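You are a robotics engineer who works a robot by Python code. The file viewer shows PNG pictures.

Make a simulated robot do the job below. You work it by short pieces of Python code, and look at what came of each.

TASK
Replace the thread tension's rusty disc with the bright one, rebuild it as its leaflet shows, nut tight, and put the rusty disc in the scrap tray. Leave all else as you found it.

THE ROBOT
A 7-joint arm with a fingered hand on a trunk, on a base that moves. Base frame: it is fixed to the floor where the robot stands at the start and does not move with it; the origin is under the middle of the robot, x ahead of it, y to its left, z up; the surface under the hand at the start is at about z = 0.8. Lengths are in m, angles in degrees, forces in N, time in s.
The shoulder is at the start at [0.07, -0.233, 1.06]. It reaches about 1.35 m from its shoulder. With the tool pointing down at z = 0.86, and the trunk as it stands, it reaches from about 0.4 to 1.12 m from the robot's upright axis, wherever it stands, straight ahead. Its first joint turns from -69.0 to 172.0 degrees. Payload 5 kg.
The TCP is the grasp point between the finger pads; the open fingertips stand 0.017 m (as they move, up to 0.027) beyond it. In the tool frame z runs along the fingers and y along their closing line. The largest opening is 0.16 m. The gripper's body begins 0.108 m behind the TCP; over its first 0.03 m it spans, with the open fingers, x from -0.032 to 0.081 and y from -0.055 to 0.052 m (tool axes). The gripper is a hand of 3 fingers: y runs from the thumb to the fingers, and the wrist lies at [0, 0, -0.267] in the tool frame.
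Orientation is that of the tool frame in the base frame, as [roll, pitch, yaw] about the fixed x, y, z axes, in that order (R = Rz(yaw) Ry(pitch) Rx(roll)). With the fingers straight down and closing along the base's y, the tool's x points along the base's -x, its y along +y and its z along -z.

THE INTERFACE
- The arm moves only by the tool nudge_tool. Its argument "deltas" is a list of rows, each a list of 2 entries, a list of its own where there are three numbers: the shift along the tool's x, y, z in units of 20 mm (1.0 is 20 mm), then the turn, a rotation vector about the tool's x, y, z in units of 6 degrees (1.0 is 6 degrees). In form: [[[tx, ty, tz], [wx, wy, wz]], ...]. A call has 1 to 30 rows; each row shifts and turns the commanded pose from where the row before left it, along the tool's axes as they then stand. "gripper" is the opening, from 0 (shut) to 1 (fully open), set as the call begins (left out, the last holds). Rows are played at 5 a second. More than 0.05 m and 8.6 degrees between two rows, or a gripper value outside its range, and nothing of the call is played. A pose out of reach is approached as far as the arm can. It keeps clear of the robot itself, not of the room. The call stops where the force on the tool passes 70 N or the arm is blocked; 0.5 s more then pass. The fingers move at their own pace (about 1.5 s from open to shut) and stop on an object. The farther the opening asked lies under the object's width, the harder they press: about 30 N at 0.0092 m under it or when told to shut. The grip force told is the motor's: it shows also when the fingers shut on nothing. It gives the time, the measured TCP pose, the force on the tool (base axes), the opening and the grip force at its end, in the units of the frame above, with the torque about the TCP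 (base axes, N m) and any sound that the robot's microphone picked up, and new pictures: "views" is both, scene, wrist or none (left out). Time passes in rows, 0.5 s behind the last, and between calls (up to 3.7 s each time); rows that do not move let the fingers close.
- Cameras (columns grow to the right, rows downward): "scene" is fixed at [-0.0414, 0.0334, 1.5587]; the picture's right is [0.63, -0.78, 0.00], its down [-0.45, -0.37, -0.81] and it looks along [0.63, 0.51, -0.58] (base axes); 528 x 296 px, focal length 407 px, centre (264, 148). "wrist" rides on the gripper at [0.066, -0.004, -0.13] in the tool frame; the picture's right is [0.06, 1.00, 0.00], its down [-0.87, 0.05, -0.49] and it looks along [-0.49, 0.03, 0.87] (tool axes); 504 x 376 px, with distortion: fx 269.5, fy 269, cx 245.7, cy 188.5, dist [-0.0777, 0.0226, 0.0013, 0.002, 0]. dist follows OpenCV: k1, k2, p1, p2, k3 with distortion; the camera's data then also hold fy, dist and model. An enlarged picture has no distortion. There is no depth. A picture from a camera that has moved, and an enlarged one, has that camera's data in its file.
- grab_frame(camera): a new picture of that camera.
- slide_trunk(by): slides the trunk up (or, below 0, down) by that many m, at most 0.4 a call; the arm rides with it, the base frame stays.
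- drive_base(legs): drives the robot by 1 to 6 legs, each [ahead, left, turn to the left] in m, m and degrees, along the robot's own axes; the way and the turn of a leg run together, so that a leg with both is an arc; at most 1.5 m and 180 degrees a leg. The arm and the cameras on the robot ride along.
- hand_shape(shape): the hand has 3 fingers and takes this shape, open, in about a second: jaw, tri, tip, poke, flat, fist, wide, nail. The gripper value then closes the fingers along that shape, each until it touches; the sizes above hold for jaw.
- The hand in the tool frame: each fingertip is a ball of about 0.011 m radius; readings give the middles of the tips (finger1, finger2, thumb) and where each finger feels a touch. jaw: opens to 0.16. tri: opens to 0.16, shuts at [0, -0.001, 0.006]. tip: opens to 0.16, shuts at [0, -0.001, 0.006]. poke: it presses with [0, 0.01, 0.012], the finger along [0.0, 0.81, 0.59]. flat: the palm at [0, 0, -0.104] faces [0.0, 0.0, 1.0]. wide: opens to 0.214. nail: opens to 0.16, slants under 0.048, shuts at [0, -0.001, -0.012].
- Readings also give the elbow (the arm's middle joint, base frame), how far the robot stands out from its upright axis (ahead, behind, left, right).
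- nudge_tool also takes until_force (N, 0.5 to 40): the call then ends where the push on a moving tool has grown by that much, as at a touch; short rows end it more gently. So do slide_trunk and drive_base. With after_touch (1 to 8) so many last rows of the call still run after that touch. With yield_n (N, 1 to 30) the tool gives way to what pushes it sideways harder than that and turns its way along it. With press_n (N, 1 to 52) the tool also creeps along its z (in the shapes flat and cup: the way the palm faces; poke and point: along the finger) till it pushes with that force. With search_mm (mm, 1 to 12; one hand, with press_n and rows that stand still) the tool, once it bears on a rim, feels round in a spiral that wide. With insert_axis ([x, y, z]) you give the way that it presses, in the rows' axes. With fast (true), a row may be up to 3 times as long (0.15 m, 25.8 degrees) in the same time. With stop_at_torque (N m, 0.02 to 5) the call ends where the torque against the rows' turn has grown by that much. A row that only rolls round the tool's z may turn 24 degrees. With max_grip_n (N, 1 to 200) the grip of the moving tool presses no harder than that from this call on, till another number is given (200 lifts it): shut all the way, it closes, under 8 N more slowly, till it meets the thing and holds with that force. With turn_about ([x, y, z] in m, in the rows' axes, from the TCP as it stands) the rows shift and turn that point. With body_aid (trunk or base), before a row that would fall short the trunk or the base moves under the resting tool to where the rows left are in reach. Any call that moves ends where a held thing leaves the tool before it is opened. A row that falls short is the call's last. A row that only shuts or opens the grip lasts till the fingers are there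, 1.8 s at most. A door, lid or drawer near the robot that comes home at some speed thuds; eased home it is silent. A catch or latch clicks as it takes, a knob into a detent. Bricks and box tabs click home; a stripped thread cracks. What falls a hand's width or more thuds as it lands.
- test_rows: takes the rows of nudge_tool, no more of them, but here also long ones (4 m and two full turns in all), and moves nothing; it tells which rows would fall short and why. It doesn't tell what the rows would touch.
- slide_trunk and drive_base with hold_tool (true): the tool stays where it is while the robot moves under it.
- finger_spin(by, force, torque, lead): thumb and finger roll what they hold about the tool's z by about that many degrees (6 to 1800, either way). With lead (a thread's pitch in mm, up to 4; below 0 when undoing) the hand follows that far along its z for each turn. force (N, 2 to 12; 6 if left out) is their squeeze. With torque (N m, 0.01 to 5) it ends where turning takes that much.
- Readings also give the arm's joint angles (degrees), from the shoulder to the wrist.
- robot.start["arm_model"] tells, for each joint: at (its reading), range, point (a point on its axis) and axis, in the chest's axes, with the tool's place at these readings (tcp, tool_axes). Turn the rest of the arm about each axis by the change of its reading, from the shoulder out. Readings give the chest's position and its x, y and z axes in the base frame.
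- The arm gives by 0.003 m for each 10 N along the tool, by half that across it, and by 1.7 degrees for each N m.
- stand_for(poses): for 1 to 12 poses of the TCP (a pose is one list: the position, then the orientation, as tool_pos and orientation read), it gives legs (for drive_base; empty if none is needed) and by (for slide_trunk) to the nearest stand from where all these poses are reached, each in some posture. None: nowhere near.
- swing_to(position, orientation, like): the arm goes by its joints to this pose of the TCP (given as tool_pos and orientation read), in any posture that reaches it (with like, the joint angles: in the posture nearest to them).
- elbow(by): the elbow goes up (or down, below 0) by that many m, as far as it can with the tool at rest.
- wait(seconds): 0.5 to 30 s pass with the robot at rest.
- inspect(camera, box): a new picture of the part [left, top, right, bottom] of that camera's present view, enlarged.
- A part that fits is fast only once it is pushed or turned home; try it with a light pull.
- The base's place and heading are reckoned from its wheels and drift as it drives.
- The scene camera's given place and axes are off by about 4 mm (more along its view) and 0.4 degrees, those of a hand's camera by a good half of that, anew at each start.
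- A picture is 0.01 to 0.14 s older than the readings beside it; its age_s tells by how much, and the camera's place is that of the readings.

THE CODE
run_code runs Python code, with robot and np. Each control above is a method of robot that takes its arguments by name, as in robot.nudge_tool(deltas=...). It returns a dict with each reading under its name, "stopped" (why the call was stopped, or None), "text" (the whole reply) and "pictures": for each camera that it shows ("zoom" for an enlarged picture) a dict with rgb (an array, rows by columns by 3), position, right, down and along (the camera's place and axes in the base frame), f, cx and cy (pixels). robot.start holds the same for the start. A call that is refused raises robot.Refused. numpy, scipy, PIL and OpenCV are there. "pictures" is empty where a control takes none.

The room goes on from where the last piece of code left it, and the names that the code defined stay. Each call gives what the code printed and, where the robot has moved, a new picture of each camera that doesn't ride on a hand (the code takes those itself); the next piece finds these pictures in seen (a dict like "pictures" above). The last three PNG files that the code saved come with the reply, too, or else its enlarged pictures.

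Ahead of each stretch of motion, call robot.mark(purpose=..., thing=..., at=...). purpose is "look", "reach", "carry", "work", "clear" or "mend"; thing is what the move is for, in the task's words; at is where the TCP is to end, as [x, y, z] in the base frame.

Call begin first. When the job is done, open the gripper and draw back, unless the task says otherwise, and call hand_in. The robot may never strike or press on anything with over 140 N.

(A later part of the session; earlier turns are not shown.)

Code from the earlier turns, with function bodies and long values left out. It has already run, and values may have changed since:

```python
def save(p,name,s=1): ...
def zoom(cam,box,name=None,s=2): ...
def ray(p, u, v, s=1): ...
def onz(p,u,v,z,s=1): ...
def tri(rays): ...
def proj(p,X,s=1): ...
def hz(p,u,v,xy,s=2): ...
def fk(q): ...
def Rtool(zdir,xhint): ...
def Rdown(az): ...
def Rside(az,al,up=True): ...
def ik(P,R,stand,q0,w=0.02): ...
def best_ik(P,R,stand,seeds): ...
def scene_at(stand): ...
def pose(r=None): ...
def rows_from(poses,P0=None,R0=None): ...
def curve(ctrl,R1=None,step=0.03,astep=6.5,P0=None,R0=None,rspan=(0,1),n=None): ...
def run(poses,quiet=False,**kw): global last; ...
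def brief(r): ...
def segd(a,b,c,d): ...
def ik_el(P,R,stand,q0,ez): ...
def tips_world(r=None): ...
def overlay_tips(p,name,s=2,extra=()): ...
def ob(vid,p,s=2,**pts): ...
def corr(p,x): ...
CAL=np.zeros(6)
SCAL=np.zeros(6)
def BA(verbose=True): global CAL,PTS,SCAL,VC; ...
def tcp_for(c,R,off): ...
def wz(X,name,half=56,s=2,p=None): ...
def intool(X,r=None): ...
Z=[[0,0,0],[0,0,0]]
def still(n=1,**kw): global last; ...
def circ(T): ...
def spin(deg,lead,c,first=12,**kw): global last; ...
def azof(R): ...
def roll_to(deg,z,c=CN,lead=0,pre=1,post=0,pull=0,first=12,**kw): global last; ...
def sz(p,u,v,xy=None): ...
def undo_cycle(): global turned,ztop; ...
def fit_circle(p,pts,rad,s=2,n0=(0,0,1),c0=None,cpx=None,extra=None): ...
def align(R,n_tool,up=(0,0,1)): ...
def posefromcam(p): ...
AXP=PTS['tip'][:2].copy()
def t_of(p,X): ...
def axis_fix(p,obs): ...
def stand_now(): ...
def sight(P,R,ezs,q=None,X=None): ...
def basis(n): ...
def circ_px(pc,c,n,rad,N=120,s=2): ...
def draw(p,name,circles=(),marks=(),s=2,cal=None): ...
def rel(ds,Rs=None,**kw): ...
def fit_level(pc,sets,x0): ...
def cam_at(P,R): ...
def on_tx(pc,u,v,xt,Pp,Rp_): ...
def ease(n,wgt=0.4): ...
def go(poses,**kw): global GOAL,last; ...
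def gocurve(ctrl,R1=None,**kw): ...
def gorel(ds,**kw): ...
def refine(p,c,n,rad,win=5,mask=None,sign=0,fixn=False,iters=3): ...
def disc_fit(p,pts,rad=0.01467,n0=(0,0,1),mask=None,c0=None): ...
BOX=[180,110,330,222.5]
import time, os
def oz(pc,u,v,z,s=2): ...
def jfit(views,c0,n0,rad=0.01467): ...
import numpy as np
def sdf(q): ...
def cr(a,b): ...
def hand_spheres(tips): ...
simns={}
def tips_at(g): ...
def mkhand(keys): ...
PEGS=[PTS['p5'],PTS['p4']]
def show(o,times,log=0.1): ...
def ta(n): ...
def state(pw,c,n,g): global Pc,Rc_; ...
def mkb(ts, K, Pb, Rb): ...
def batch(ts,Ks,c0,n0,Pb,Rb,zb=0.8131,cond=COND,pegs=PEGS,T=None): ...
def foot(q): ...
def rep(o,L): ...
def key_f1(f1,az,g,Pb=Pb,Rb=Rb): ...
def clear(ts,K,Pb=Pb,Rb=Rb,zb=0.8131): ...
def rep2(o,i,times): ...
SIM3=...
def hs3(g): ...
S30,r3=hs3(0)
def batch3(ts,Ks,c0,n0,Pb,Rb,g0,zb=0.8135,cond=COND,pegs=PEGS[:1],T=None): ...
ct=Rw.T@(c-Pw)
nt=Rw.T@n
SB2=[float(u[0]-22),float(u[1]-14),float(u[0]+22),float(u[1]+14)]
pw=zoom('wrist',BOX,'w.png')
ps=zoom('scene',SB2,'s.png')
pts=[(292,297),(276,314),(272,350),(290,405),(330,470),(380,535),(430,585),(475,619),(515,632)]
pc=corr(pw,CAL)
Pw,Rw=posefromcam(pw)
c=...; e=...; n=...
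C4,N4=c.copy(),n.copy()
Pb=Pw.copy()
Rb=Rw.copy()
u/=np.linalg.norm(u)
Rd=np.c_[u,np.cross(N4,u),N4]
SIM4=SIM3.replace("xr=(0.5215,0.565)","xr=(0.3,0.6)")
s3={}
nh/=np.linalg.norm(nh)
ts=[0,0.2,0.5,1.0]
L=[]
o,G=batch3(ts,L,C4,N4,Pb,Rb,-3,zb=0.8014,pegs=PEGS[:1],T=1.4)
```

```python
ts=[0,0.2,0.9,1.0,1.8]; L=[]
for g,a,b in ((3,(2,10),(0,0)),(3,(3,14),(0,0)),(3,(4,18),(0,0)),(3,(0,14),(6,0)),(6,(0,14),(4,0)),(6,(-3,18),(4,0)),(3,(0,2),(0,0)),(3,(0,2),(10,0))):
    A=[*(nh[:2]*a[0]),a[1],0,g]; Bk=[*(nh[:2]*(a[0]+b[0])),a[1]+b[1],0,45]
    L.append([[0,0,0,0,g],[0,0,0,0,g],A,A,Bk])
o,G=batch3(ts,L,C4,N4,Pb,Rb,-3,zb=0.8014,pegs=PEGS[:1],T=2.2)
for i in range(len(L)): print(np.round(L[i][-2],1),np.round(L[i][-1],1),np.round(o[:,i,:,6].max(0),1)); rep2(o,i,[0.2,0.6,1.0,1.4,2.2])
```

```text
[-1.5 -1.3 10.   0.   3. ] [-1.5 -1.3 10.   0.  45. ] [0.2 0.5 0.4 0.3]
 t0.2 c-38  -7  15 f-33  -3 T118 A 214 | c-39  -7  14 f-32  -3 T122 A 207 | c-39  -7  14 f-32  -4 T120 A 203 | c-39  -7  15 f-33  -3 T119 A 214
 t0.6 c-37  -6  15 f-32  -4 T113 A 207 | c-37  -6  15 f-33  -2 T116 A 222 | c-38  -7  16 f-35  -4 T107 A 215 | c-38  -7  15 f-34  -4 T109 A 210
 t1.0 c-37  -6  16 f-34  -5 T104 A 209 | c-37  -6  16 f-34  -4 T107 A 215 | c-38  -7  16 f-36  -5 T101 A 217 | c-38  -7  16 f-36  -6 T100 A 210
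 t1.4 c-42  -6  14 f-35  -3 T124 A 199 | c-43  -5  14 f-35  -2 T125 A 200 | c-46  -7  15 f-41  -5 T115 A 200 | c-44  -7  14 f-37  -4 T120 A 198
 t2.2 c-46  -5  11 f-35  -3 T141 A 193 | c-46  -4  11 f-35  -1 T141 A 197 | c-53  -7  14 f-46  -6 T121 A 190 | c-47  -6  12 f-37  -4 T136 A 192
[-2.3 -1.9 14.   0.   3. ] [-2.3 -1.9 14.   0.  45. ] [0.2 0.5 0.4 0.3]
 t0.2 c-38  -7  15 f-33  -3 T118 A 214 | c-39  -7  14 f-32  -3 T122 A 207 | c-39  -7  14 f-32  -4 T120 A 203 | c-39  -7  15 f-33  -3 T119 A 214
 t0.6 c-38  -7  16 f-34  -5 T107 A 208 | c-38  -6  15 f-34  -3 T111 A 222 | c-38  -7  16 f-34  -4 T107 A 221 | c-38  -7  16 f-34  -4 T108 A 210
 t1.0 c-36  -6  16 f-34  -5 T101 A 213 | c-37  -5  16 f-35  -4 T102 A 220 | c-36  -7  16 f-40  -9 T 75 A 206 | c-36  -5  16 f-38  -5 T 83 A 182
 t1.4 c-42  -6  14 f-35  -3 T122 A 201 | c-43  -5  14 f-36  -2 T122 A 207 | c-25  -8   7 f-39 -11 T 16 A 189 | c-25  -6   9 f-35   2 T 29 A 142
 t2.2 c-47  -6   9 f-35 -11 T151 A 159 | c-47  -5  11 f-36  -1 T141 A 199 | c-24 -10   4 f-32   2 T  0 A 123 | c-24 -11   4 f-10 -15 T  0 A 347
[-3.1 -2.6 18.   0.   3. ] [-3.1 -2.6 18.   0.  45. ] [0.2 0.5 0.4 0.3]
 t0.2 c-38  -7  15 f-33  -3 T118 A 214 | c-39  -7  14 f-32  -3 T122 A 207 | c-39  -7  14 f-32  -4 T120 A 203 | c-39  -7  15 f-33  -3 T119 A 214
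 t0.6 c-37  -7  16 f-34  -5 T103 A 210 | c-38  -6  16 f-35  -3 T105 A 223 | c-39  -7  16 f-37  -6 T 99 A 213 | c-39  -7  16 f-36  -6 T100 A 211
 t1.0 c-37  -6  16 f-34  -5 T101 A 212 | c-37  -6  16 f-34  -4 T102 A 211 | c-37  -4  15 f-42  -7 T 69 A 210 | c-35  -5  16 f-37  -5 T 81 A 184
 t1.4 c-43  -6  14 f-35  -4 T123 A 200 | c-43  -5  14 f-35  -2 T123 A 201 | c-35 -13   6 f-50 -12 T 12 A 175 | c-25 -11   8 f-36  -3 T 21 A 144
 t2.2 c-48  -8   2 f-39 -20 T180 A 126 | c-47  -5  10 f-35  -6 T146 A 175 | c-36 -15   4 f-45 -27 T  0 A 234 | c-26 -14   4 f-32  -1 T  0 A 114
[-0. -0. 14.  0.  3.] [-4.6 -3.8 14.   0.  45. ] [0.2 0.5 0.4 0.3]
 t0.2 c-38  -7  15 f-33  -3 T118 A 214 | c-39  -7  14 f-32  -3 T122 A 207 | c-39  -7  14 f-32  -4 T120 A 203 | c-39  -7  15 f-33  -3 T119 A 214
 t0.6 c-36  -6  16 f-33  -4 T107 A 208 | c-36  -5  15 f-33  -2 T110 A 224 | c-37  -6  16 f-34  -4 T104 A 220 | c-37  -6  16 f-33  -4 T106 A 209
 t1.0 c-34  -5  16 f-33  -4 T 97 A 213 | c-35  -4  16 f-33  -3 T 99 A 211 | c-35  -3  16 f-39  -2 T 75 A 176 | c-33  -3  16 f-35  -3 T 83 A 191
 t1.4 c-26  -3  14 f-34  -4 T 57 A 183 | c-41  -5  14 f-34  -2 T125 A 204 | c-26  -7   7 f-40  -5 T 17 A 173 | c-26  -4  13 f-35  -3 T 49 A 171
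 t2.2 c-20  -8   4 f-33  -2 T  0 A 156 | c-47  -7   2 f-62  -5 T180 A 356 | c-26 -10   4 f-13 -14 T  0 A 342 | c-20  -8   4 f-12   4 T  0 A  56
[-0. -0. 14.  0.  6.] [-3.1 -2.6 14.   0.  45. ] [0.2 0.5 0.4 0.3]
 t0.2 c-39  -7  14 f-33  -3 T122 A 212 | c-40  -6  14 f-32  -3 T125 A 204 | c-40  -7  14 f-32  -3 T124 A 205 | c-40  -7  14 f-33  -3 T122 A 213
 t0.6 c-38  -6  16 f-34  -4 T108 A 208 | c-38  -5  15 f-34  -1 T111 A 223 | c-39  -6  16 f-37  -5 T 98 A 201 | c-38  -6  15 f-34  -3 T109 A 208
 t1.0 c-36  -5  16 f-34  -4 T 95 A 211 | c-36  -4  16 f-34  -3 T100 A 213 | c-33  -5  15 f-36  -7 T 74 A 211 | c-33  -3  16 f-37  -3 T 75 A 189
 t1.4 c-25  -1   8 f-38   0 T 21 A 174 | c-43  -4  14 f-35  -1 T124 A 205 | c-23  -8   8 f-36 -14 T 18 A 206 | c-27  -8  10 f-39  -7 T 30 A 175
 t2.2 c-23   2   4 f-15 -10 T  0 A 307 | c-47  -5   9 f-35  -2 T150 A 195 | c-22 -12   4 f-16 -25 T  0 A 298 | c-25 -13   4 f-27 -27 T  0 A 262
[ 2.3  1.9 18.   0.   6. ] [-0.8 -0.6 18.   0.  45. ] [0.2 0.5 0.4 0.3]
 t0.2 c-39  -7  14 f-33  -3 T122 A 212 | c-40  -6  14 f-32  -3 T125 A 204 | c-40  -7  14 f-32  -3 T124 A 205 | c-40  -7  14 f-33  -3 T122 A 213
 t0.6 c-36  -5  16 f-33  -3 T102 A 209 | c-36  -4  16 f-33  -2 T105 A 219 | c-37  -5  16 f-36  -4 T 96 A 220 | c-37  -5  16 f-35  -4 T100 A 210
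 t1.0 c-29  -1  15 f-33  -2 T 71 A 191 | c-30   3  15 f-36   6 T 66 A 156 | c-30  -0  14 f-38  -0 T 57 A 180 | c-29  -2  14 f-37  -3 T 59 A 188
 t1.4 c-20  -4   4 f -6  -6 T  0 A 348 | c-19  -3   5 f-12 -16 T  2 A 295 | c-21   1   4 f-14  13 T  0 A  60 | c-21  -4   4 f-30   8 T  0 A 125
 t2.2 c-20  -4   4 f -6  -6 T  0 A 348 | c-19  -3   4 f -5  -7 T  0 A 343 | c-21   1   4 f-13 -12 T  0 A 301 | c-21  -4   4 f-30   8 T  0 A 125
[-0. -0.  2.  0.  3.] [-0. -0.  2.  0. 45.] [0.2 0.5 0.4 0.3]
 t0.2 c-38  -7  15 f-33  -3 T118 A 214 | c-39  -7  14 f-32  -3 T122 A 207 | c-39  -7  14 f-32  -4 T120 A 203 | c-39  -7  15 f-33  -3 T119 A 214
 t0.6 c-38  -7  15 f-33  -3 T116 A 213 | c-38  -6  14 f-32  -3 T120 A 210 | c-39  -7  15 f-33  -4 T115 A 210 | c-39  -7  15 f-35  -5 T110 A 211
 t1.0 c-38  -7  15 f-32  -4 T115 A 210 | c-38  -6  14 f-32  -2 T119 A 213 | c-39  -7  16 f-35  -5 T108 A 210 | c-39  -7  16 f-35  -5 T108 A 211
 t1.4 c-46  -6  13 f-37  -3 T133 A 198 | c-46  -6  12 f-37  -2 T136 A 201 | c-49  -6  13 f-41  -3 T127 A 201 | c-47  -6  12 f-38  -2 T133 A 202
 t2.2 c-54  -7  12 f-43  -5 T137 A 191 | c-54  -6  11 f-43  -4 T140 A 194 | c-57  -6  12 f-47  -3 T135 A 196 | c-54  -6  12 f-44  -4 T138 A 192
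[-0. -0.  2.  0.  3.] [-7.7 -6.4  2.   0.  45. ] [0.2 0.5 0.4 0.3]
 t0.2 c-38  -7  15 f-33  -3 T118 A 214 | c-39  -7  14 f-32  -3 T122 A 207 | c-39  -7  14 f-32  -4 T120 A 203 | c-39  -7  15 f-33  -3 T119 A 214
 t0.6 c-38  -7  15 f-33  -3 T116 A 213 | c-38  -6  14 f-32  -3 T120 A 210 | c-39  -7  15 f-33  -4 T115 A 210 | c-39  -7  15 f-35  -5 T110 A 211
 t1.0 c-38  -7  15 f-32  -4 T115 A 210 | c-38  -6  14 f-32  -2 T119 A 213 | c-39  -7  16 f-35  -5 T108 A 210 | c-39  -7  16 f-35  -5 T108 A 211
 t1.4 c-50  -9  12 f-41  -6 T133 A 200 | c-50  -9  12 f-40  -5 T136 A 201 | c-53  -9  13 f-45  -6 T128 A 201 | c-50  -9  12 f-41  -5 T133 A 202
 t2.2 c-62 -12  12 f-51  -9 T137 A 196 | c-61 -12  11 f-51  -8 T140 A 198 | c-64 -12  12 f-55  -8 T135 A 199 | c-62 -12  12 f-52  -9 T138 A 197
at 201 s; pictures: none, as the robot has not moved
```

```python
rng=np.random.default_rng(1)
sh=np.array([-nh[1],nh[0],0])  # sideways
CONDW=np.array([[1,0.5,0,0,0],[1,1.0,0.2,-0.2,0],[1.5,0.6,0,0.2,0.2],[2.0,0.5,0.2,0,0.3]])
def mk(x):
    g,f1,s1,u1,f2,s2_,u2=x; A=nh*f1+sh*s1+[0,0,u1]; Bk=A+nh*f2+sh*s2_+[0,0,u2]
    return [[0,0,0,0,g],[0,0,0,0,g],[*A,0,g],[*A,0,g],[*A,0,46],[*Bk,0,46]]
ts=[0,0.15,0.75,0.8,1.0,1.7]
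lo=np.array([1,2,-10,4,0,-25,-6]); hi=np.array([9,12,10,20,22,25,12])
XS=lo+(hi-lo)*rng.random((44,7))
t0=time.time(); o,G=batch3(ts,[mk(x) for x in XS],C4,N4,Pb,Rb,-3,zb=0.8014,cond=CONDW,pegs=PEGS[:1],T=2.0); print(time.time()-t0)
def summ(o,XS):
    Tt=np.degrees(np.arccos(np.clip(o[-1,:,:,5],-1,1))); sc=(Tt>175).sum(1)+0.3*(Tt>100).sum(1)
    for i in np.argsort(-sc): print(np.round(XS[i]),np.round(Tt[i]),'mid',np.round(np.degrees(np.arccos(np.clip(o[8,i,:,5],-1,1)))))
summ(o,XS)
```

```text
40.26272010803223
[  3.  11. -10.   9.  22. -12.   9.] [180. 180. 180. 180.] mid [109. 110. 104. 110.]
[  6.  10.   3.  10.  17. -24.   2.] [180. 180. 180.  97.] mid [109. 110. 101.  85.]
[  6.  11.  -3.  16.   1. -17.  -1.] [180. 180. 180.   0.] mid [108. 111. 100.  88.]
[  4.   9.  -7.  10.   0. -21.  -2.] [180. 180. 180.  54.] mid [104. 110.  99.  94.]
[ 3. 12.  5. 10. 14. -6.  1.] [180. 180. 118. 118.] mid [108. 111. 100. 101.]
[ 2. 12.  5.  9.  3. -6.  0.] [180. 180. 122. 122.] mid [109. 111. 101. 102.]
[  8.   9.   6.   7.  18. -15.  -5.] [180. 180. 140. 139.] mid [114. 114. 113. 111.]
[  2.   9.   1.   7.  21. -17.   3.] [180. 180. 116. 116.] mid [114. 114. 113. 113.]
[ 2.  4. -4.  9.  7.  4. 11.] [180. 180. 114.   0.] mid [107. 109. 104. 103.]
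[  2.   6. -10.   8.   9. -20.   5.] [180. 180. 100.  99.] mid [108. 110. 107. 107.]
[ 4.  7. -7.  8. 12. -6.  8.] [180. 180.   0.   1.] mid [111. 112. 110. 109.]
[ 5. 12. -7. 19.  7. -4.  9.] [180. 180.   0.   0.] mid [108. 114.  70.   3.]
[  2.   7.   8.  11.  13. -24.   6.] [180. 180.  77.  85.] mid [106. 107.  95.  92.]
[ 9.  8.  4. 12.  7. -5. 11.] [180. 180.   0.   0.] mid [105. 108.  94.  76.]
[  7.   7.  -7.  19.   9. -10.   9.] [180. 180.   0.   0.] mid [106. 107.  75.  66.]
[  3.   7.  -7.  10.   4. -12.   8.] [180. 180.   0.   0.] mid [106. 109.  98.  95.]
[ 3.  5. -8. 16. 14.  5. -5.] [180. 180.   0.   0.] mid [104. 106.  80.  78.]
[  4.   7.  -6.  20.   5. -12.  -5.] [180. 180.   0.  55.] mid [107. 106.  82.  91.]
[  8.  11.   8.  12.   6. -25.   6.] [180. 180.   0.   0.] mid [106. 111.  94.  88.]
[  8.   6.  -8.  19.  14. -19.  -4.] [180. 180.  70.  53.] mid [105. 109.  73.  75.]
[ 4.  7. -9. 16. 12. -9.  8.] [180. 180.   0.  77.] mid [107. 110.  84.  77.]
[ 3. 10.  4.  6.  8. -4.  6.] [108. 180. 107. 106.] mid [116. 116. 115. 109.]
[  2.   9.  -4.   6.   1. -16.  -3.] [139. 180. 137. 136.] mid [115. 116. 115. 114.]
[ 2. 12.  0.  6. 14. 14.  5.] [112. 180. 111. 111.] mid [116. 117. 116. 111.]
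[ 8.  3.  7.  7.  8. -9.  6.] [108. 180. 102.   0.] mid [115. 115. 103.  71.]
[  8.   9.   4.   7.   1. -22.  11.] [120. 180.   0.   0.] mid [116. 116. 115. 111.]
[ 7. 10. -4.  7. 14. 15. 11.] [139. 180.   0.   0.] mid [113. 113. 111. 111.]
[ 6.  5.  7. 12. 11. 13. -3.] [163. 180.   0.   0.] mid [105. 105.  87.  74.]
[ 4.  9.  3. 11. 19.  7.  9.] [138. 180.   0.   0.] mid [107. 109.  96.  92.]
[ 2.  7. -6.  6. 11. 14. -1.] [132. 170. 131. 130.] mid [115. 115. 115. 108.]
[ 9.  2. -8. 10.  2.  5. -1.] [142. 142. 124.   0.] mid [107. 108. 102.  76.]
[ 2. 12.  1. 16. 12.  6. -5.] [158. 158. 158.   0.] mid [108. 112. 102.  65.]
[ 4.  7.  8.  9.  0. 16. -5.] [143. 143. 135.   0.] mid [108. 110. 104.  81.]
[ 6. 11.  5. 14.  6. 14. -1.] [155. 155.   0.   0.] mid [104. 110.  81.  68.]
[ 7. 10.  5. 14. 20.  9.  3.] [145. 145.   0.   0.] mid [108. 108.  80.  76.]
[ 2.  9. -6. 10.  5. 17.  1.] [149. 158.   0.   0.] mid [107. 111.  97.  96.]
[ 5.  8.  7. 16.  8. -3.  1.] [146. 146.   0.   0.] mid [105. 107.  74.  79.]
[ 3.  7. 10. 19. 16.  2. -1.] [140. 140.   0.   0.] mid [104. 107.  66.  29.]
[ 8.  2.  1. 11.  1.  7.  9.] [134. 134.   0.   0.] mid [105. 106.  93.  92.]
[ 8. 10.  8. 15.  5. 13. -2.] [155. 155.   0.   0.] mid [106. 108.  71.  73.]
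[ 5.  8. -0. 11. 13. 23.  2.] [154. 153.   0.   0.] mid [106. 108.  96.  95.]
[ 5.  3.  3. 14.  1. 15.  8.] [130. 130.   0.   0.] mid [102. 104.  72.  78.]
[ 5.  2. -0. 20.  6. 12.  2.] [  0. 132.   0.   0.] mid [ 82. 100.  54.  72.]
[ 5.  7.  9. 19. 18.  9.  9.] [ 99. 100.   0.   0.] mid [104. 107.  14.  70.]
at 201 s; pictures: none, as the robot has not moved
```

```python
lo=np.array([2,8,-12,7,8,-28,-3]); hi=np.array([5,14,2,11,26,-8,8])
XS2=lo+(hi-lo)*rng.random((44,7))
CONDW=np.array([[1.2,0.6,0,0,0],[1.5,1.0,0.2,-0.2,0],[1.5,0.6,0,0.2,0.2],[2.0,0.5,0.2,0,0.3]])
o2,G=batch3(ts,[mk(x) for x in XS2],C4,N4,Pb,Rb,-3,zb=0.8014,cond=CONDW,pegs=PEGS[:1],T=2.0); summ(o2,XS2)
```

```text
[  5.   8.  -7.   9.  19. -23.   1.] [180. 180. 180. 180.] mid [105. 105. 103.  93.]
[  4.   9.  -7.   9.  16. -26.   8.] [180. 180. 180. 180.] mid [105. 104. 104.  99.]
[  4.  11. -10.  10.  18. -20.   7.] [180. 180. 180. 180.] mid [104. 102. 100. 109.]
[  4.  11.  -6.  10.  14. -18.  -0.] [180. 180. 180. 177.] mid [103. 102. 101.  96.]
[ 3. 13. -9.  9. 22. -9.  7.] [180. 180. 180. 180.] mid [104. 104. 103. 109.]
[  4.  13.  -8.  10.  22. -10.   7.] [180. 180. 180. 180.] mid [105. 103. 102. 106.]
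[  3.  13.   1.  10.  26. -13.   6.] [180. 180. 180. 180.] mid [103. 102. 102. 101.]
[  2.   9.  -9.  11.  21. -11.  -2.] [180. 139. 180. 180.] mid [99. 96. 98. 94.]
[  4.  14.   1.  10.  20. -14.   3.] [180. 180. 180. 104.] mid [104. 101. 101. 100.]
[  3.  14.  -8.  10.  25. -13.   5.] [180. 180. 178.   0.] mid [102. 102.  98.  98.]
[  3.  12.  -8.  10.  18. -10.   5.] [180. 180. 180.  98.] mid [104. 102. 100.  98.]
[  2.  10.  -8.  10.  14. -26.   1.] [180. 180. 180.  80.] mid [102.  99. 100.  96.]
[ 4.  9. -7. 11. 25. -8. -3.] [180. 180. 179.  88.] mid [101.  99.  96.  96.]
[  3.  12.  -5.   9.  20. -21.   4.] [180. 109. 108. 180.] mid [107. 106. 105. 107.]
[  5.   9.  -7.   9.  24. -20.  -0.] [180. 138. 125. 180.] mid [106. 106. 105.  93.]
[  5.  12. -10.   9.  16. -15.   1.] [180. 120. 119. 180.] mid [107. 106. 106. 101.]
[  5.   9.  -2.   9.  22. -21.   3.] [180. 112. 112. 180.] mid [106. 106. 105.  89.]
[  4.  14.  -9.   8.  14. -26.   4.] [180. 109. 107. 180.] mid [111. 111. 109. 106.]
[ 3. 11.  1. 10. 25. -9.  3.] [180. 180.  83. 105.] mid [103.  99.  94.  98.]
[  3.  11.  -5.   9.  18. -24.   6.] [180. 100. 180.   0.] mid [105. 104. 104. 103.]
[  2.  10.  -4.  10.  13. -22.   6.] [180. 180.  77.   0.] mid [102.  99.  98.  98.]
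[  2.  13.  -3.   9.   8. -25.   5.] [180.   9.  99. 180.] mid [106. 106. 104. 105.]
[  4.   9.  -1.  10.  11. -15.  -1.] [180. 180.  68.  56.] mid [100.  99.  97.  97.]
[  4.  11. -11.  10.   9. -11.   6.] [180. 180.   0.   0.] mid [102. 100.  97.  94.]
[ 4. 13. -7. 11. 23. -8. -1.] [180. 180.  83.  79.] mid [102. 100.  92.  92.]
[  4.  11.  -9.   9.  24. -20.   3.] [180. 115. 115. 113.] mid [106. 106. 105. 104.]
[  3.  11.  -6.   8.  26. -25.   4.] [180. 111. 110. 108.] mid [107. 107. 107. 105.]
[  3.  14.  -6.   8.  23. -19.   0.] [180. 125. 125. 125.] mid [108. 108. 107. 106.]
[  3.  13.  -5.   8.  11. -18.   1.] [180. 121. 121. 120.] mid [108. 108. 107. 106.]
[  5.   8.  -7.   7.  20. -27.  -2.] [180. 134. 134. 133.] mid [113. 112. 112. 107.]
[  3.  10.  -3.   8.  10. -18.   4.] [180. 108. 107. 106.] mid [109. 109. 108. 107.]
[  3.  14.   1.  10.  13. -14.  -1.] [180. 149. 131. 124.] mid [103. 102. 101. 102.]
[  3.  12.  -9.   8.  15. -23.  -3.] [180. 138. 133. 133.] mid [108. 107. 106. 106.]
[  4.  11.  -9.   7.  24. -13.  -1.] [180. 130. 130. 129.] mid [112. 112. 111. 111.]
[  4.  10.  -3.   8.  12. -24.  -2.] [180. 132. 131.  93.] mid [108. 108. 107.  92.]
[  2.   8. -11.  10.  17. -25.   3.] [180.  85.  86. 124.] mid [103.  97.  96. 100.]
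[  3.  11. -10.   8.  16. -19.   6.] [180. 100.  99.  99.] mid [109. 108. 108. 107.]
[  3.  11.  -5.  10.  10. -20.   3.] [180.  67.  59.  55.] mid [102.  97.  96.  97.]
[  5.   9. -10.  11.  11. -13.   0.] [ 46.  63. 180.  42.] mid [98. 97. 99. 93.]
[  5.  10.   2.   9.  17. -24.   6.] [180.   3.   0.  94.] mid [107. 107. 106.  87.]
[  2.  10.  -1.   7.  11. -22.   3.] [117. 117. 116. 116.] mid [112. 112. 111. 111.]
[  3.  11.   1.   7.  11. -14.   1.] [123. 123. 122. 122.] mid [113. 112. 112. 111.]
[  4.  11.   0.   8.  10. -20.  -1.] [137. 131. 130. 130.] mid [110. 110. 109. 108.]
[  5.  12.  -4.   7.   9. -24.  -1.] [132. 132. 131. 130.] mid [113. 112. 112. 109.]
at 201 s; pictures: none, as the robot has not moved
```

```python
A=(nh*12+sh*(-8)+[0,0,10])*1e-3; print(A)
P,R=pose()
robot.mark(purpose='work',thing='bright disc',at=[float(x) for x in P+A])
r=rel([A*s for s in (0.2,0.47,0.75,1.0)],gripper=0.035)
pw=zoom('wrist',BOX,'w.png')
ps=zoom('scene',SB2,'s.png'); print(posefromcam(pw)[0])
```

```text
[-0.0143 -0.0015  0.01  ]
stop: None | t 202.4 pos [0.4557, 0.9858, 0.8104] ori [169.7, -9.4, 85.0] F [-0.2, 0.0, -0.1] T [0.03, 0.0, 0.01] gap 0.0045 gf 0.1 
  tips [[0.0147, 0.0128, -0.0116], [-0.015, 0.0134, -0.012], [0.0006, -0.0139, -0.0129]] q [110.9, -3.3, -122.0, 112.1, -48.7, -5.6, -152.2] elb [0.4471, 0.6014, 1.4187]
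   ["joints allow a turn about the tool's z of: [330.0, -20.0]"]
[0.4544 0.9868 0.809 ]
at 202 s; pictures: scene, w.png, s.png
```

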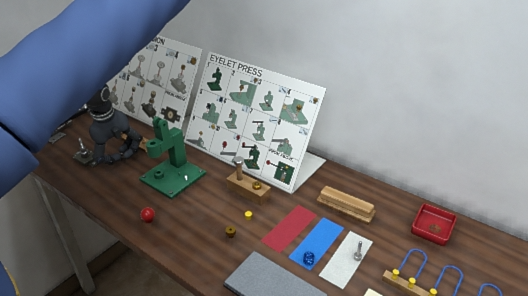

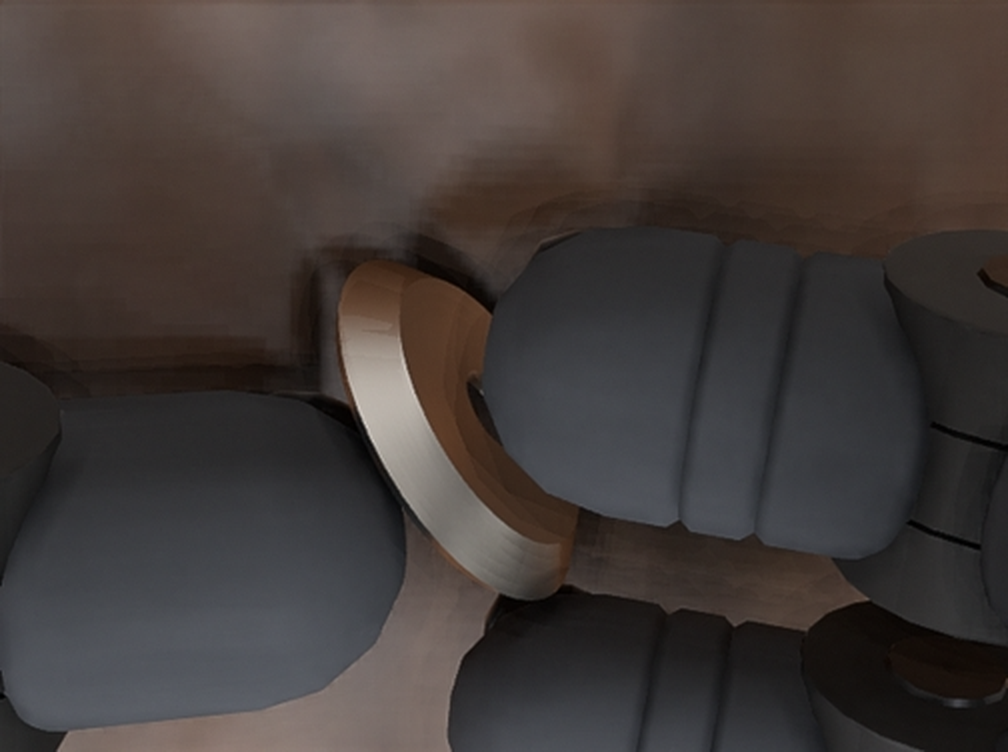

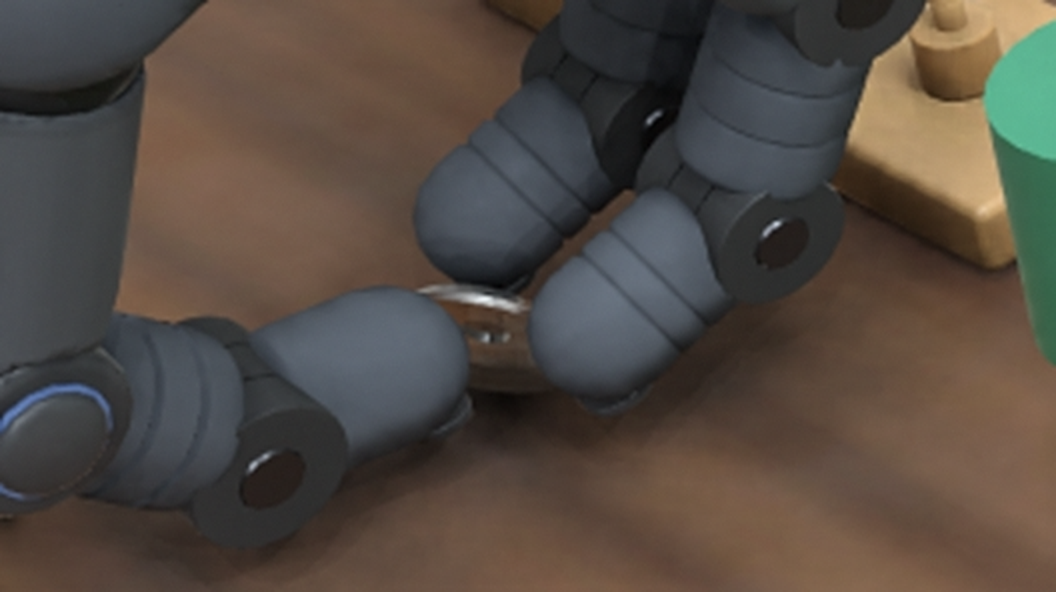

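```python
pts=[(372,261),(347,280),(337,325),(345,385),(372,452),(415,520),(465,572),(510,597),(545,597)]
pc=corr(pw,CAL); Pw,Rw=posefromcam(pw)
c,n,e=jfit([(pc,pts,0.0001),(corr(ps,SCAL),[(420,290),(450,284),(490,289),(528,303),(500,390)],0.0004)],C4+[-0.008,-0.002,-0.001],N4+[0,0,-0.2]); ta(n); f=foot(np.r_[c,n]); print(c,e,f)
nh=n.copy(); nh[2]=0; nh/=np.linalg.norm(nh); Lc=f+nh*0.0155; print('expected',Lc)
Rp=Rdown(88); Ph=tcp_for([Lc[0],Lc[1],0.816],Rp,[-0.001,0.002,0]); P,R=pose(); print(Ph-P)
robot.mark(purpose='reach',thing='bright disc',at=[float(x) for x in Ph])
path=[(P+[-0.001,0,0],R)]+curve([P+[-0.008,0,0.002],Ph],Rp,n=4,P0=P+[-0.001,0,0],R0=R)
r=run(path,gripper=0.285)
pw=zoom('wrist',[170,110,340,237.5],'w.png')
ps=zoom('scene',SB2,'s.png'); print(posefromcam(pw)[0])
```

```text
tilt 114.9 az 216.8
[0.4558 0.9915 0.816 ] 1.5269327152251113 [0.4607 0.9952 0.8029]
expected [0.4483 0.9859 0.8029]
[-0.0094  0.0012  0.0056]
stop: None | t 203.8 pos [0.445, 0.9871, 0.8176] ori [-179.7, -0.1, 87.9] F [0.0, 0.4, 0.5] T [-0.02, 0.0, -0.01] gap 0.0475 gf 0.1 
  tips [[0.0153, 0.0332, -0.0125], [-0.0152, 0.0331, -0.0123], [0.0002, -0.0348, -0.013]] q [111.8, -6.7, -121.8, 104.4, -52.0, 13.0, -158.8] elb [0.4399, 0.6342, 1.4253]
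   ["joints allow a turn about the tool's z of: [340.0, -20.0]"]
[0.4453 0.9879 0.8165]
at 204 s; pictures: scene, w.png, s.png
```

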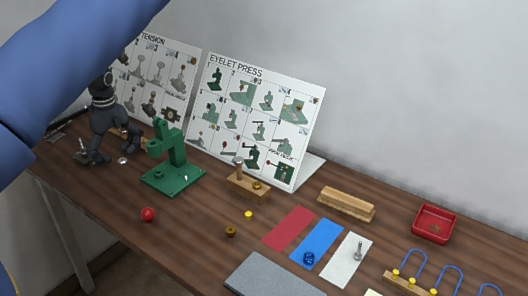

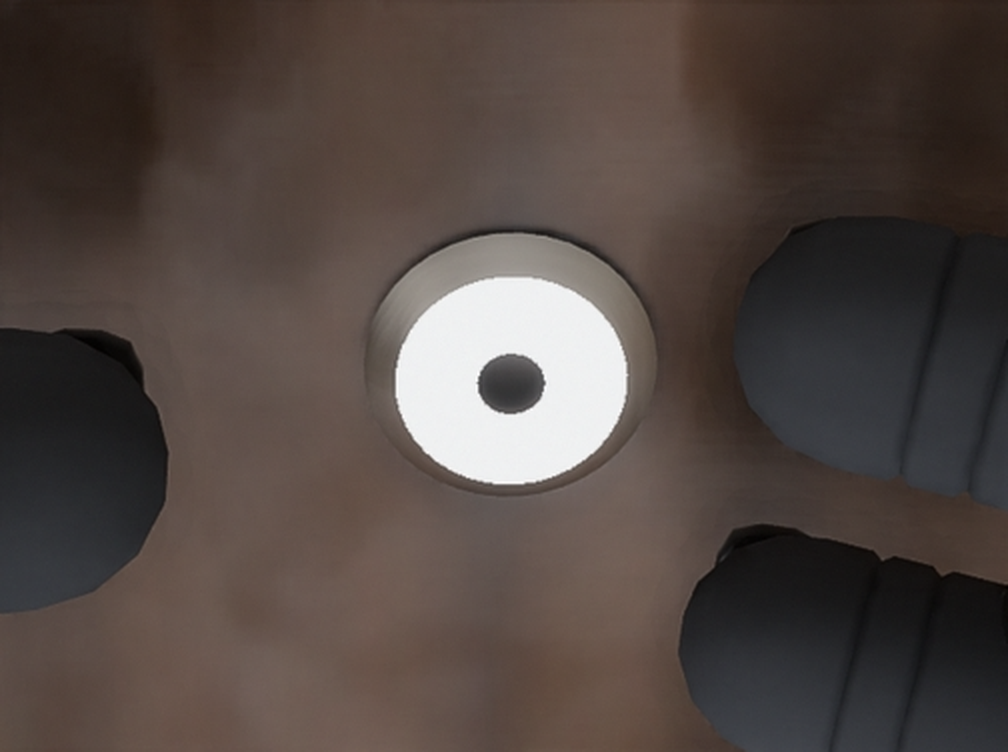

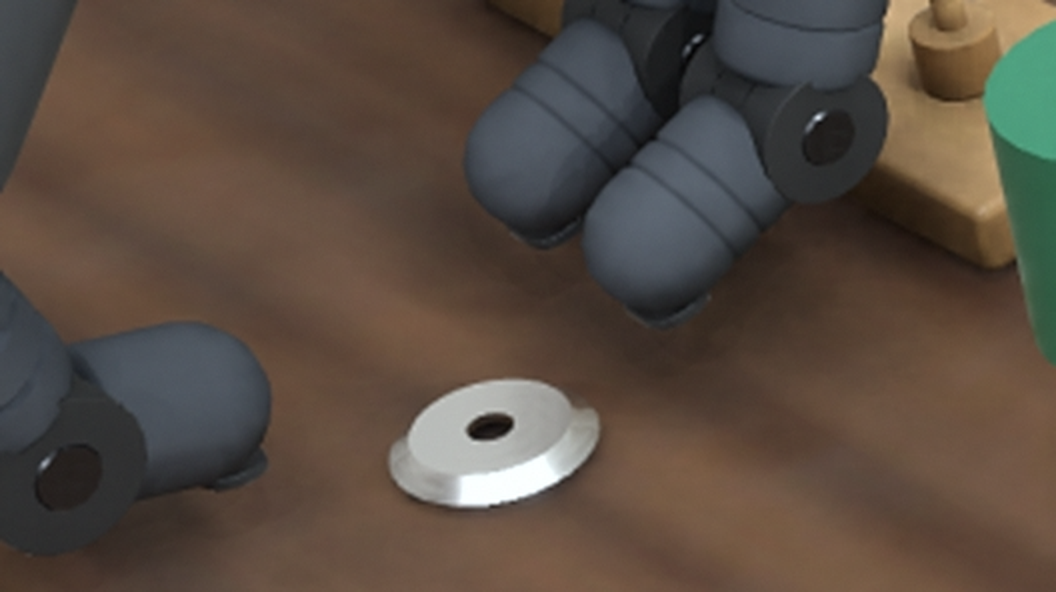

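```python
pc=corr(pw,CAL); Pw,Rw=posefromcam(pw)
pts=[(512,232),(450,243),(395,282),(365,355),(385,435),(440,480),(512,496),(580,479),(635,430),(657,360),(630,285),(575,244)]
c,n,e=fit_circle(pc,pts,0.01467,c0=np.array([0.449,0.987,0.803])); c,n,e,k=refine(pw,c,n,0.01467); print(c,n,e,t_of(pw,c))
h=tri([(pc,511,383),(corr(ps,SCAL),490,426)],s=2) if False else None
o1,d1=ray(pc,511,383,2); o2_,d2=ray(corr(ps,SCAL),490,426,2)
t=np.linalg.lstsq(np.c_[d1,-d2],o2_-o1,rcond=None)[0]; print(o1+d1*t[0],o2_+d2*t[1],t_of(pw,o1+d1*t[0]))
print(Pw,pose()[0])
```

```text
[0.452  0.9851 0.8032] [0.0061 0.0047 1.    ] 0.28770639697361716 [-0.0025  0.0069  0.0133]
[0.4521 0.9848 0.8053] [0.4516 0.9849 0.8052] [-0.0029  0.007   0.0112]
[0.4453 0.9879 0.8165] [0.445  0.9871 0.8176]
at 204 s; pictures: none, as the robot has not moved
```

```python
P,R=pose(); dxy=R@np.array([-0.0027+0.0007,0.007-0.0018,0]); dxy[2]=0; print(dxy)
robot.mark(purpose='reach',thing='bright disc',at=[float(P[0]+dxy[0]),float(P[1]+dxy[1]),0.80])
r=rel([dxy*0.6+[0,0,-0.003],dxy+[0,0,-0.007],dxy+[0,0,-0.011],dxy+[0,0,-0.014],dxy+[0,0,-0.016],dxy+[0,0,-0.0175],dxy+[0,0,-0.019],dxy+[0,0,-0.0205],dxy+[0,0,-0.022]],gripper=0.205,max_grip_n=10,until_force=2.5)
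pw=zoom('wrist',[170,110,340,237.5],'w.png')
ps=zoom('scene',SB2,'s.png'); print(posefromcam(pw)[0])
```

```text
[ 0.0051 -0.0022  0.    ]
stop: stopped in row 8: the force on the tool changed by as much as was asked; the commanded pose now lies on the row's line, as far along as the tool got | t 206.0 pos [0.4501, 0.9858, 0.7997] ori [-179.8, -0.1, 87.9] F [0.2, 0.8, 1.1] T [-0.02, -0.05, 0.0] gap 0.0323 gf 0.0 
  tips [[0.0149, 0.027, -0.012], [-0.0148, 0.027, -0.0118], [0.0002, -0.0285, -0.0135]] q [110.4, -7.0, -122.9, 103.4, -51.5, 12.1, -159.6] elb [0.445, 0.6359, 1.4102]
   ["joints allow a turn about the tool's z of: [340.0, -20.0]", "stopped in row 8: the force on the tool changed by as much as was asked; the commanded pose now lies on the row's line, as far along as the tool got"]
[0.4502 0.9859 0.798 ]
at 206 s; pictures: scene, w.png, s.png
```

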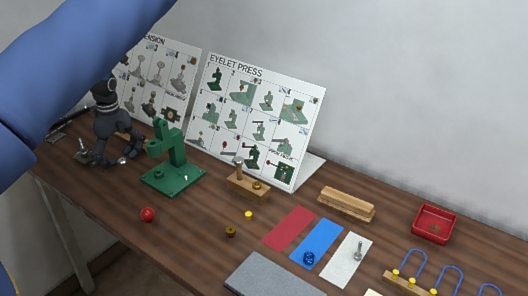

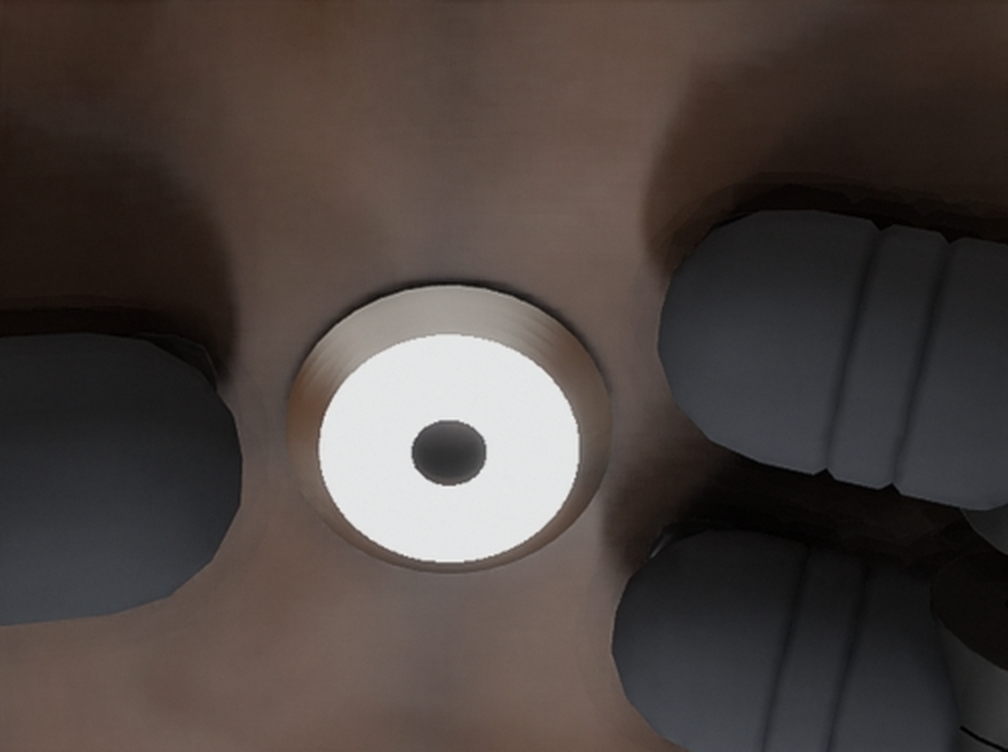

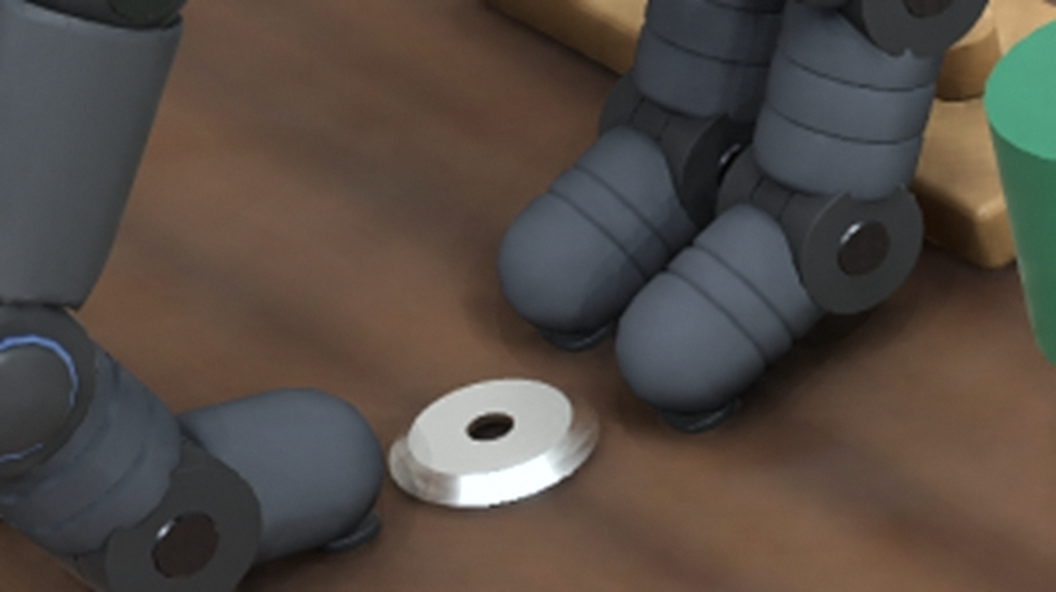

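```python
rows=[[[0,0,0],[-2/6,0,0]]]+[Z]*9
r=robot.nudge_tool(deltas=rows,gripper=0.0,max_grip_n=5,press_n=3); last=r; brief(r)
pw=zoom('wrist',[170,110,340,237.5],'w.png')
ps=zoom('scene',SB2,'s.png'); print(posefromcam(pw)[0])
```

```text
stop: None | t 208.1 pos [0.45, 0.9861, 0.7995] ori [178.1, 0.1, 88.0] F [-0.2, 0.6, 2.3] T [0.03, 0.01, 0.03] gap 0.0149 gf 5.0 
  tips [[0.0146, 0.017, -0.0108], [-0.0148, 0.0177, -0.0117], [-0.0002, -0.0215, -0.0136]] q [110.8, -7.5, -123.0, 104.2, -51.8, 10.0, -158.5] elb [0.4416, 0.6399, 1.414]
   ['mean force: [-0.15, -0.03, 2.24]', 'touch: [[0.0084, 0.0104, -0.0022], [-0.0087, 0.0093, -0.0014], [-0.0002, -0.0158, -0.0023]]', "joints allow a turn about the tool's z of: [340.0, -20.0]"]
[0.4502 0.9855 0.797 ]
at 208 s; pictures: scene, w.png, s.png
```

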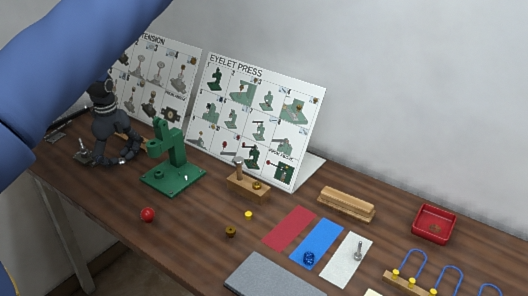

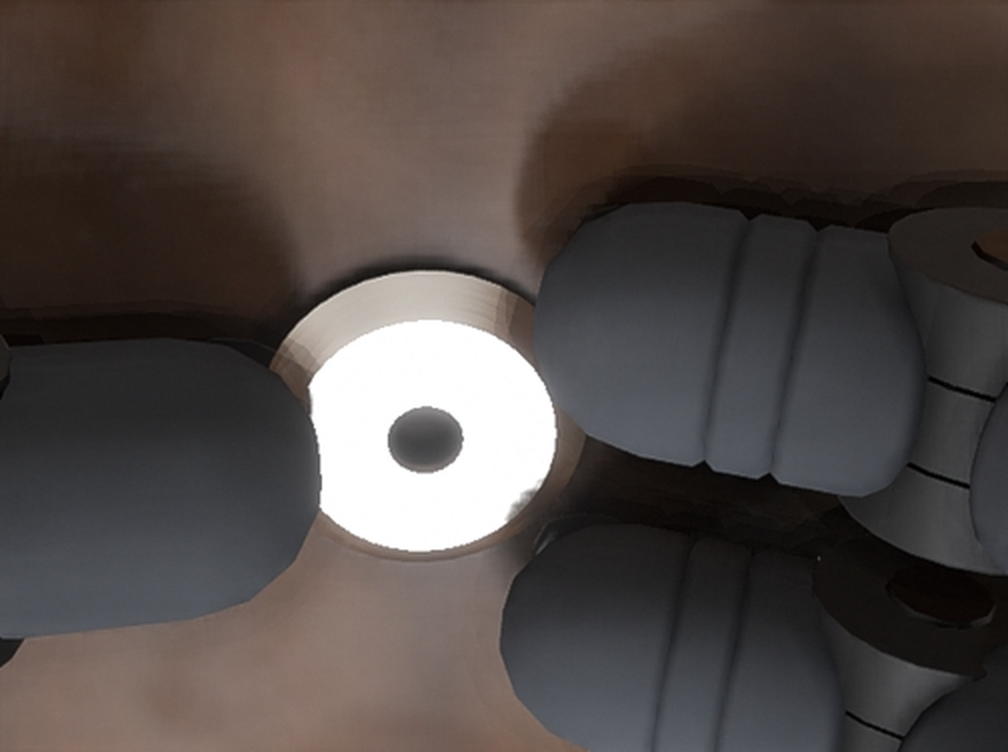

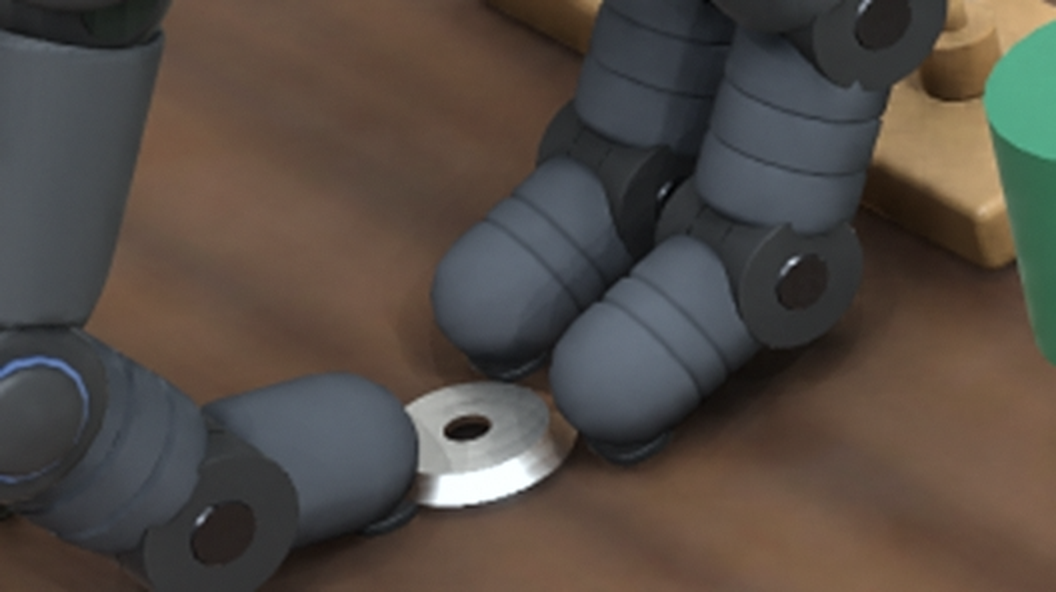

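```python
robot.mark(purpose='carry',thing='bright disc',at=[float(AXP[0]),float(AXP[1]),0.843])
r=rel([(0,0,0.004),(0,0,0.011),(0,0,0.018)])
pw=zoom('wrist',BOX,'w.png')
ps=zoom('scene',SB2,'s.png'); print(posefromcam(pw)[0])
```

```text
stop: None | t 209.1 pos [0.4531, 0.9848, 0.8175] ori [178.0, 0.1, 88.0] F [0.9, 0.3, -0.1] T [0.01, -0.02, 0.0] gap 0.0149 gf 4.6 
  tips [[0.0146, 0.017, -0.0108], [-0.0148, 0.0177, -0.0117], [-0.0002, -0.0215, -0.0136]] q [112.1, -7.0, -122.1, 104.7, -52.3, 11.0, -158.4] elb [0.4374, 0.6369, 1.4269]
   ['touch: [[0.0088, 0.0093, -0.0009], [-0.0085, 0.0098, -0.0003], [-0.0006, -0.0154, -0.0038]]', "joints allow a turn about the tool's z of: [340.0, -20.0]"]
[0.4513 0.9847 0.8161]
at 209 s; pictures: scene, w.png, s.png
```

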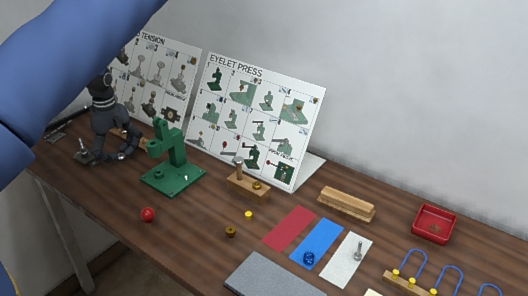

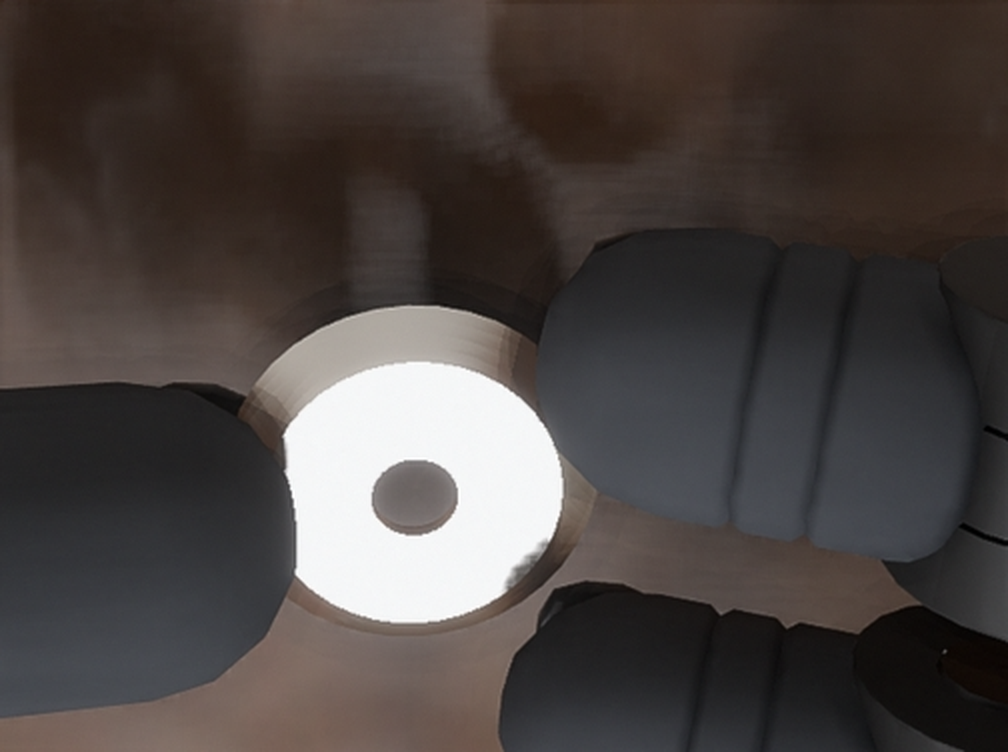

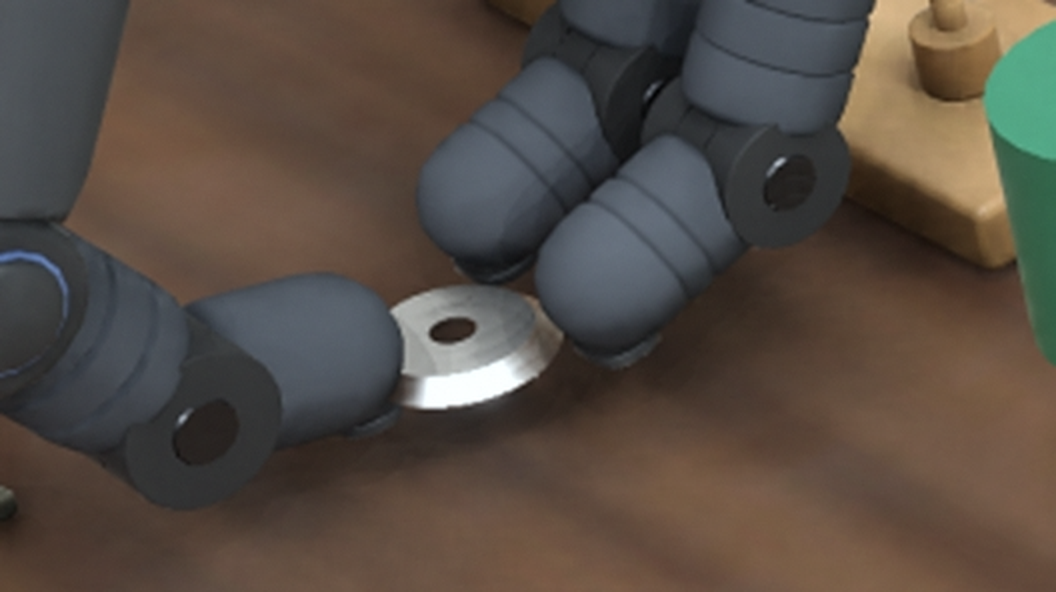

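```python
pc=corr(pw,CAL); Pw,Rw=posefromcam(pw)
pts=[(415,362),(350,376),(302,410),(320,591),(365,615),(415,624),(470,614),(560,520),(562,480),(535,412),(480,376)]
c,n,e=fit_circle(pc,pts,0.0116,c0=Pw+Rw@np.array([0,-0.001,-0.007])); print(t_of(pw,c),Rw.T@n,e)
pts2=[(415,305),(340,319),(280,356),(245,405),(480,315),(535,342),(300,595),(360,627),(420,636),(490,620),(560,568),(595,500)]
c2,n2,e=fit_circle(pc,pts2,0.01467,c0=Pw+Rw@np.array([0,-0.001,-0.004])); print(t_of(pw,c2),Rw.T@n2,e)
o1,d1=ray(pc,415,497,2); o2_,d2=ray(corr(ps,SCAL),453,330,2)
t=np.linalg.lstsq(np.c_[d1,-d2],o2_-o1,rcond=None)[0]; print(t_of(pw,o1+d1*t[0]),t_of(pw,o2_+d2*t[1]))
```

```text
[-0.001  -0.0013 -0.0048] [ 0.0248  0.0164 -0.9995] 0.6517998358683585
[-0.0007 -0.0014 -0.0019] [ 0.0452  0.0082 -0.9989] 1.0252406957464604
[ 0.0006 -0.0014 -0.0076] [ 0.0004 -0.0011 -0.0076]
at 209 s; pictures: none, as the robot has not moved
```

```python
HD=np.array([0.0,-0.0013,-0.0065]); Rq=align(Rdown(93),[0.02,0.015,-1])
Pt=tcp_for([AXP[0],AXP[1],0.8797+0.0085],Rq,HD); P,R=pose(); print(Pt)
path=curve([P+[0,0,0.075],Pt+[0,0,0.055],Pt],Rq,step=0.016)
print([np.round(p[0],3) for p in path])
r=run(path)
pw=zoom('wrist',BOX,'w.png')
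SBP=[62,126,98,150]
ps=zoom('scene',SBP,'s.png'); print(posefromcam(pw)[0])
```

```text
[0.3875 1.0772 0.8817]
[array([0.453, 0.985, 0.828]), array([0.451, 0.988, 0.84 ]), array([0.448, 0.992, 0.853]), array([0.443, 0.999, 0.867]), array([0.436, 1.008, 0.879]), array([0.428, 1.02 , 0.891]), array([0.419, 1.033, 0.899]), array([0.41 , 1.046, 0.905]), array([0.4  , 1.059, 0.906]), array([0.393, 1.07 , 0.901]), array([0.388, 1.076, 0.892]), array([0.388, 1.077, 0.882])]
stop: None | t 212.0 pos [0.3852, 1.0788, 0.8812] ori [179.1, -1.2, 92.8] F [0.5, 0.8, 0.1] T [-0.01, 0.0, 0.02] gap 0.0149 gf 4.9 
  tips [[0.0146, 0.017, -0.0108], [-0.0148, 0.0177, -0.0117], [-0.0002, -0.0215, -0.0136]] q [116.0, -13.3, -114.0, 103.6, -54.4, 16.2, -155.7] elb [0.4077, 0.6989, 1.4575]
   ['touch: [[0.0095, 0.0104, -0.0004], [-0.0096, 0.01, -0.0011], [-0.0005, -0.0148, -0.0039]]', "joints allow a turn about the tool's z of: [330.0, -20.0]"]
[0.3848 1.0788 0.8808]
at 212 s; pictures: scene, w.png, s.png
```

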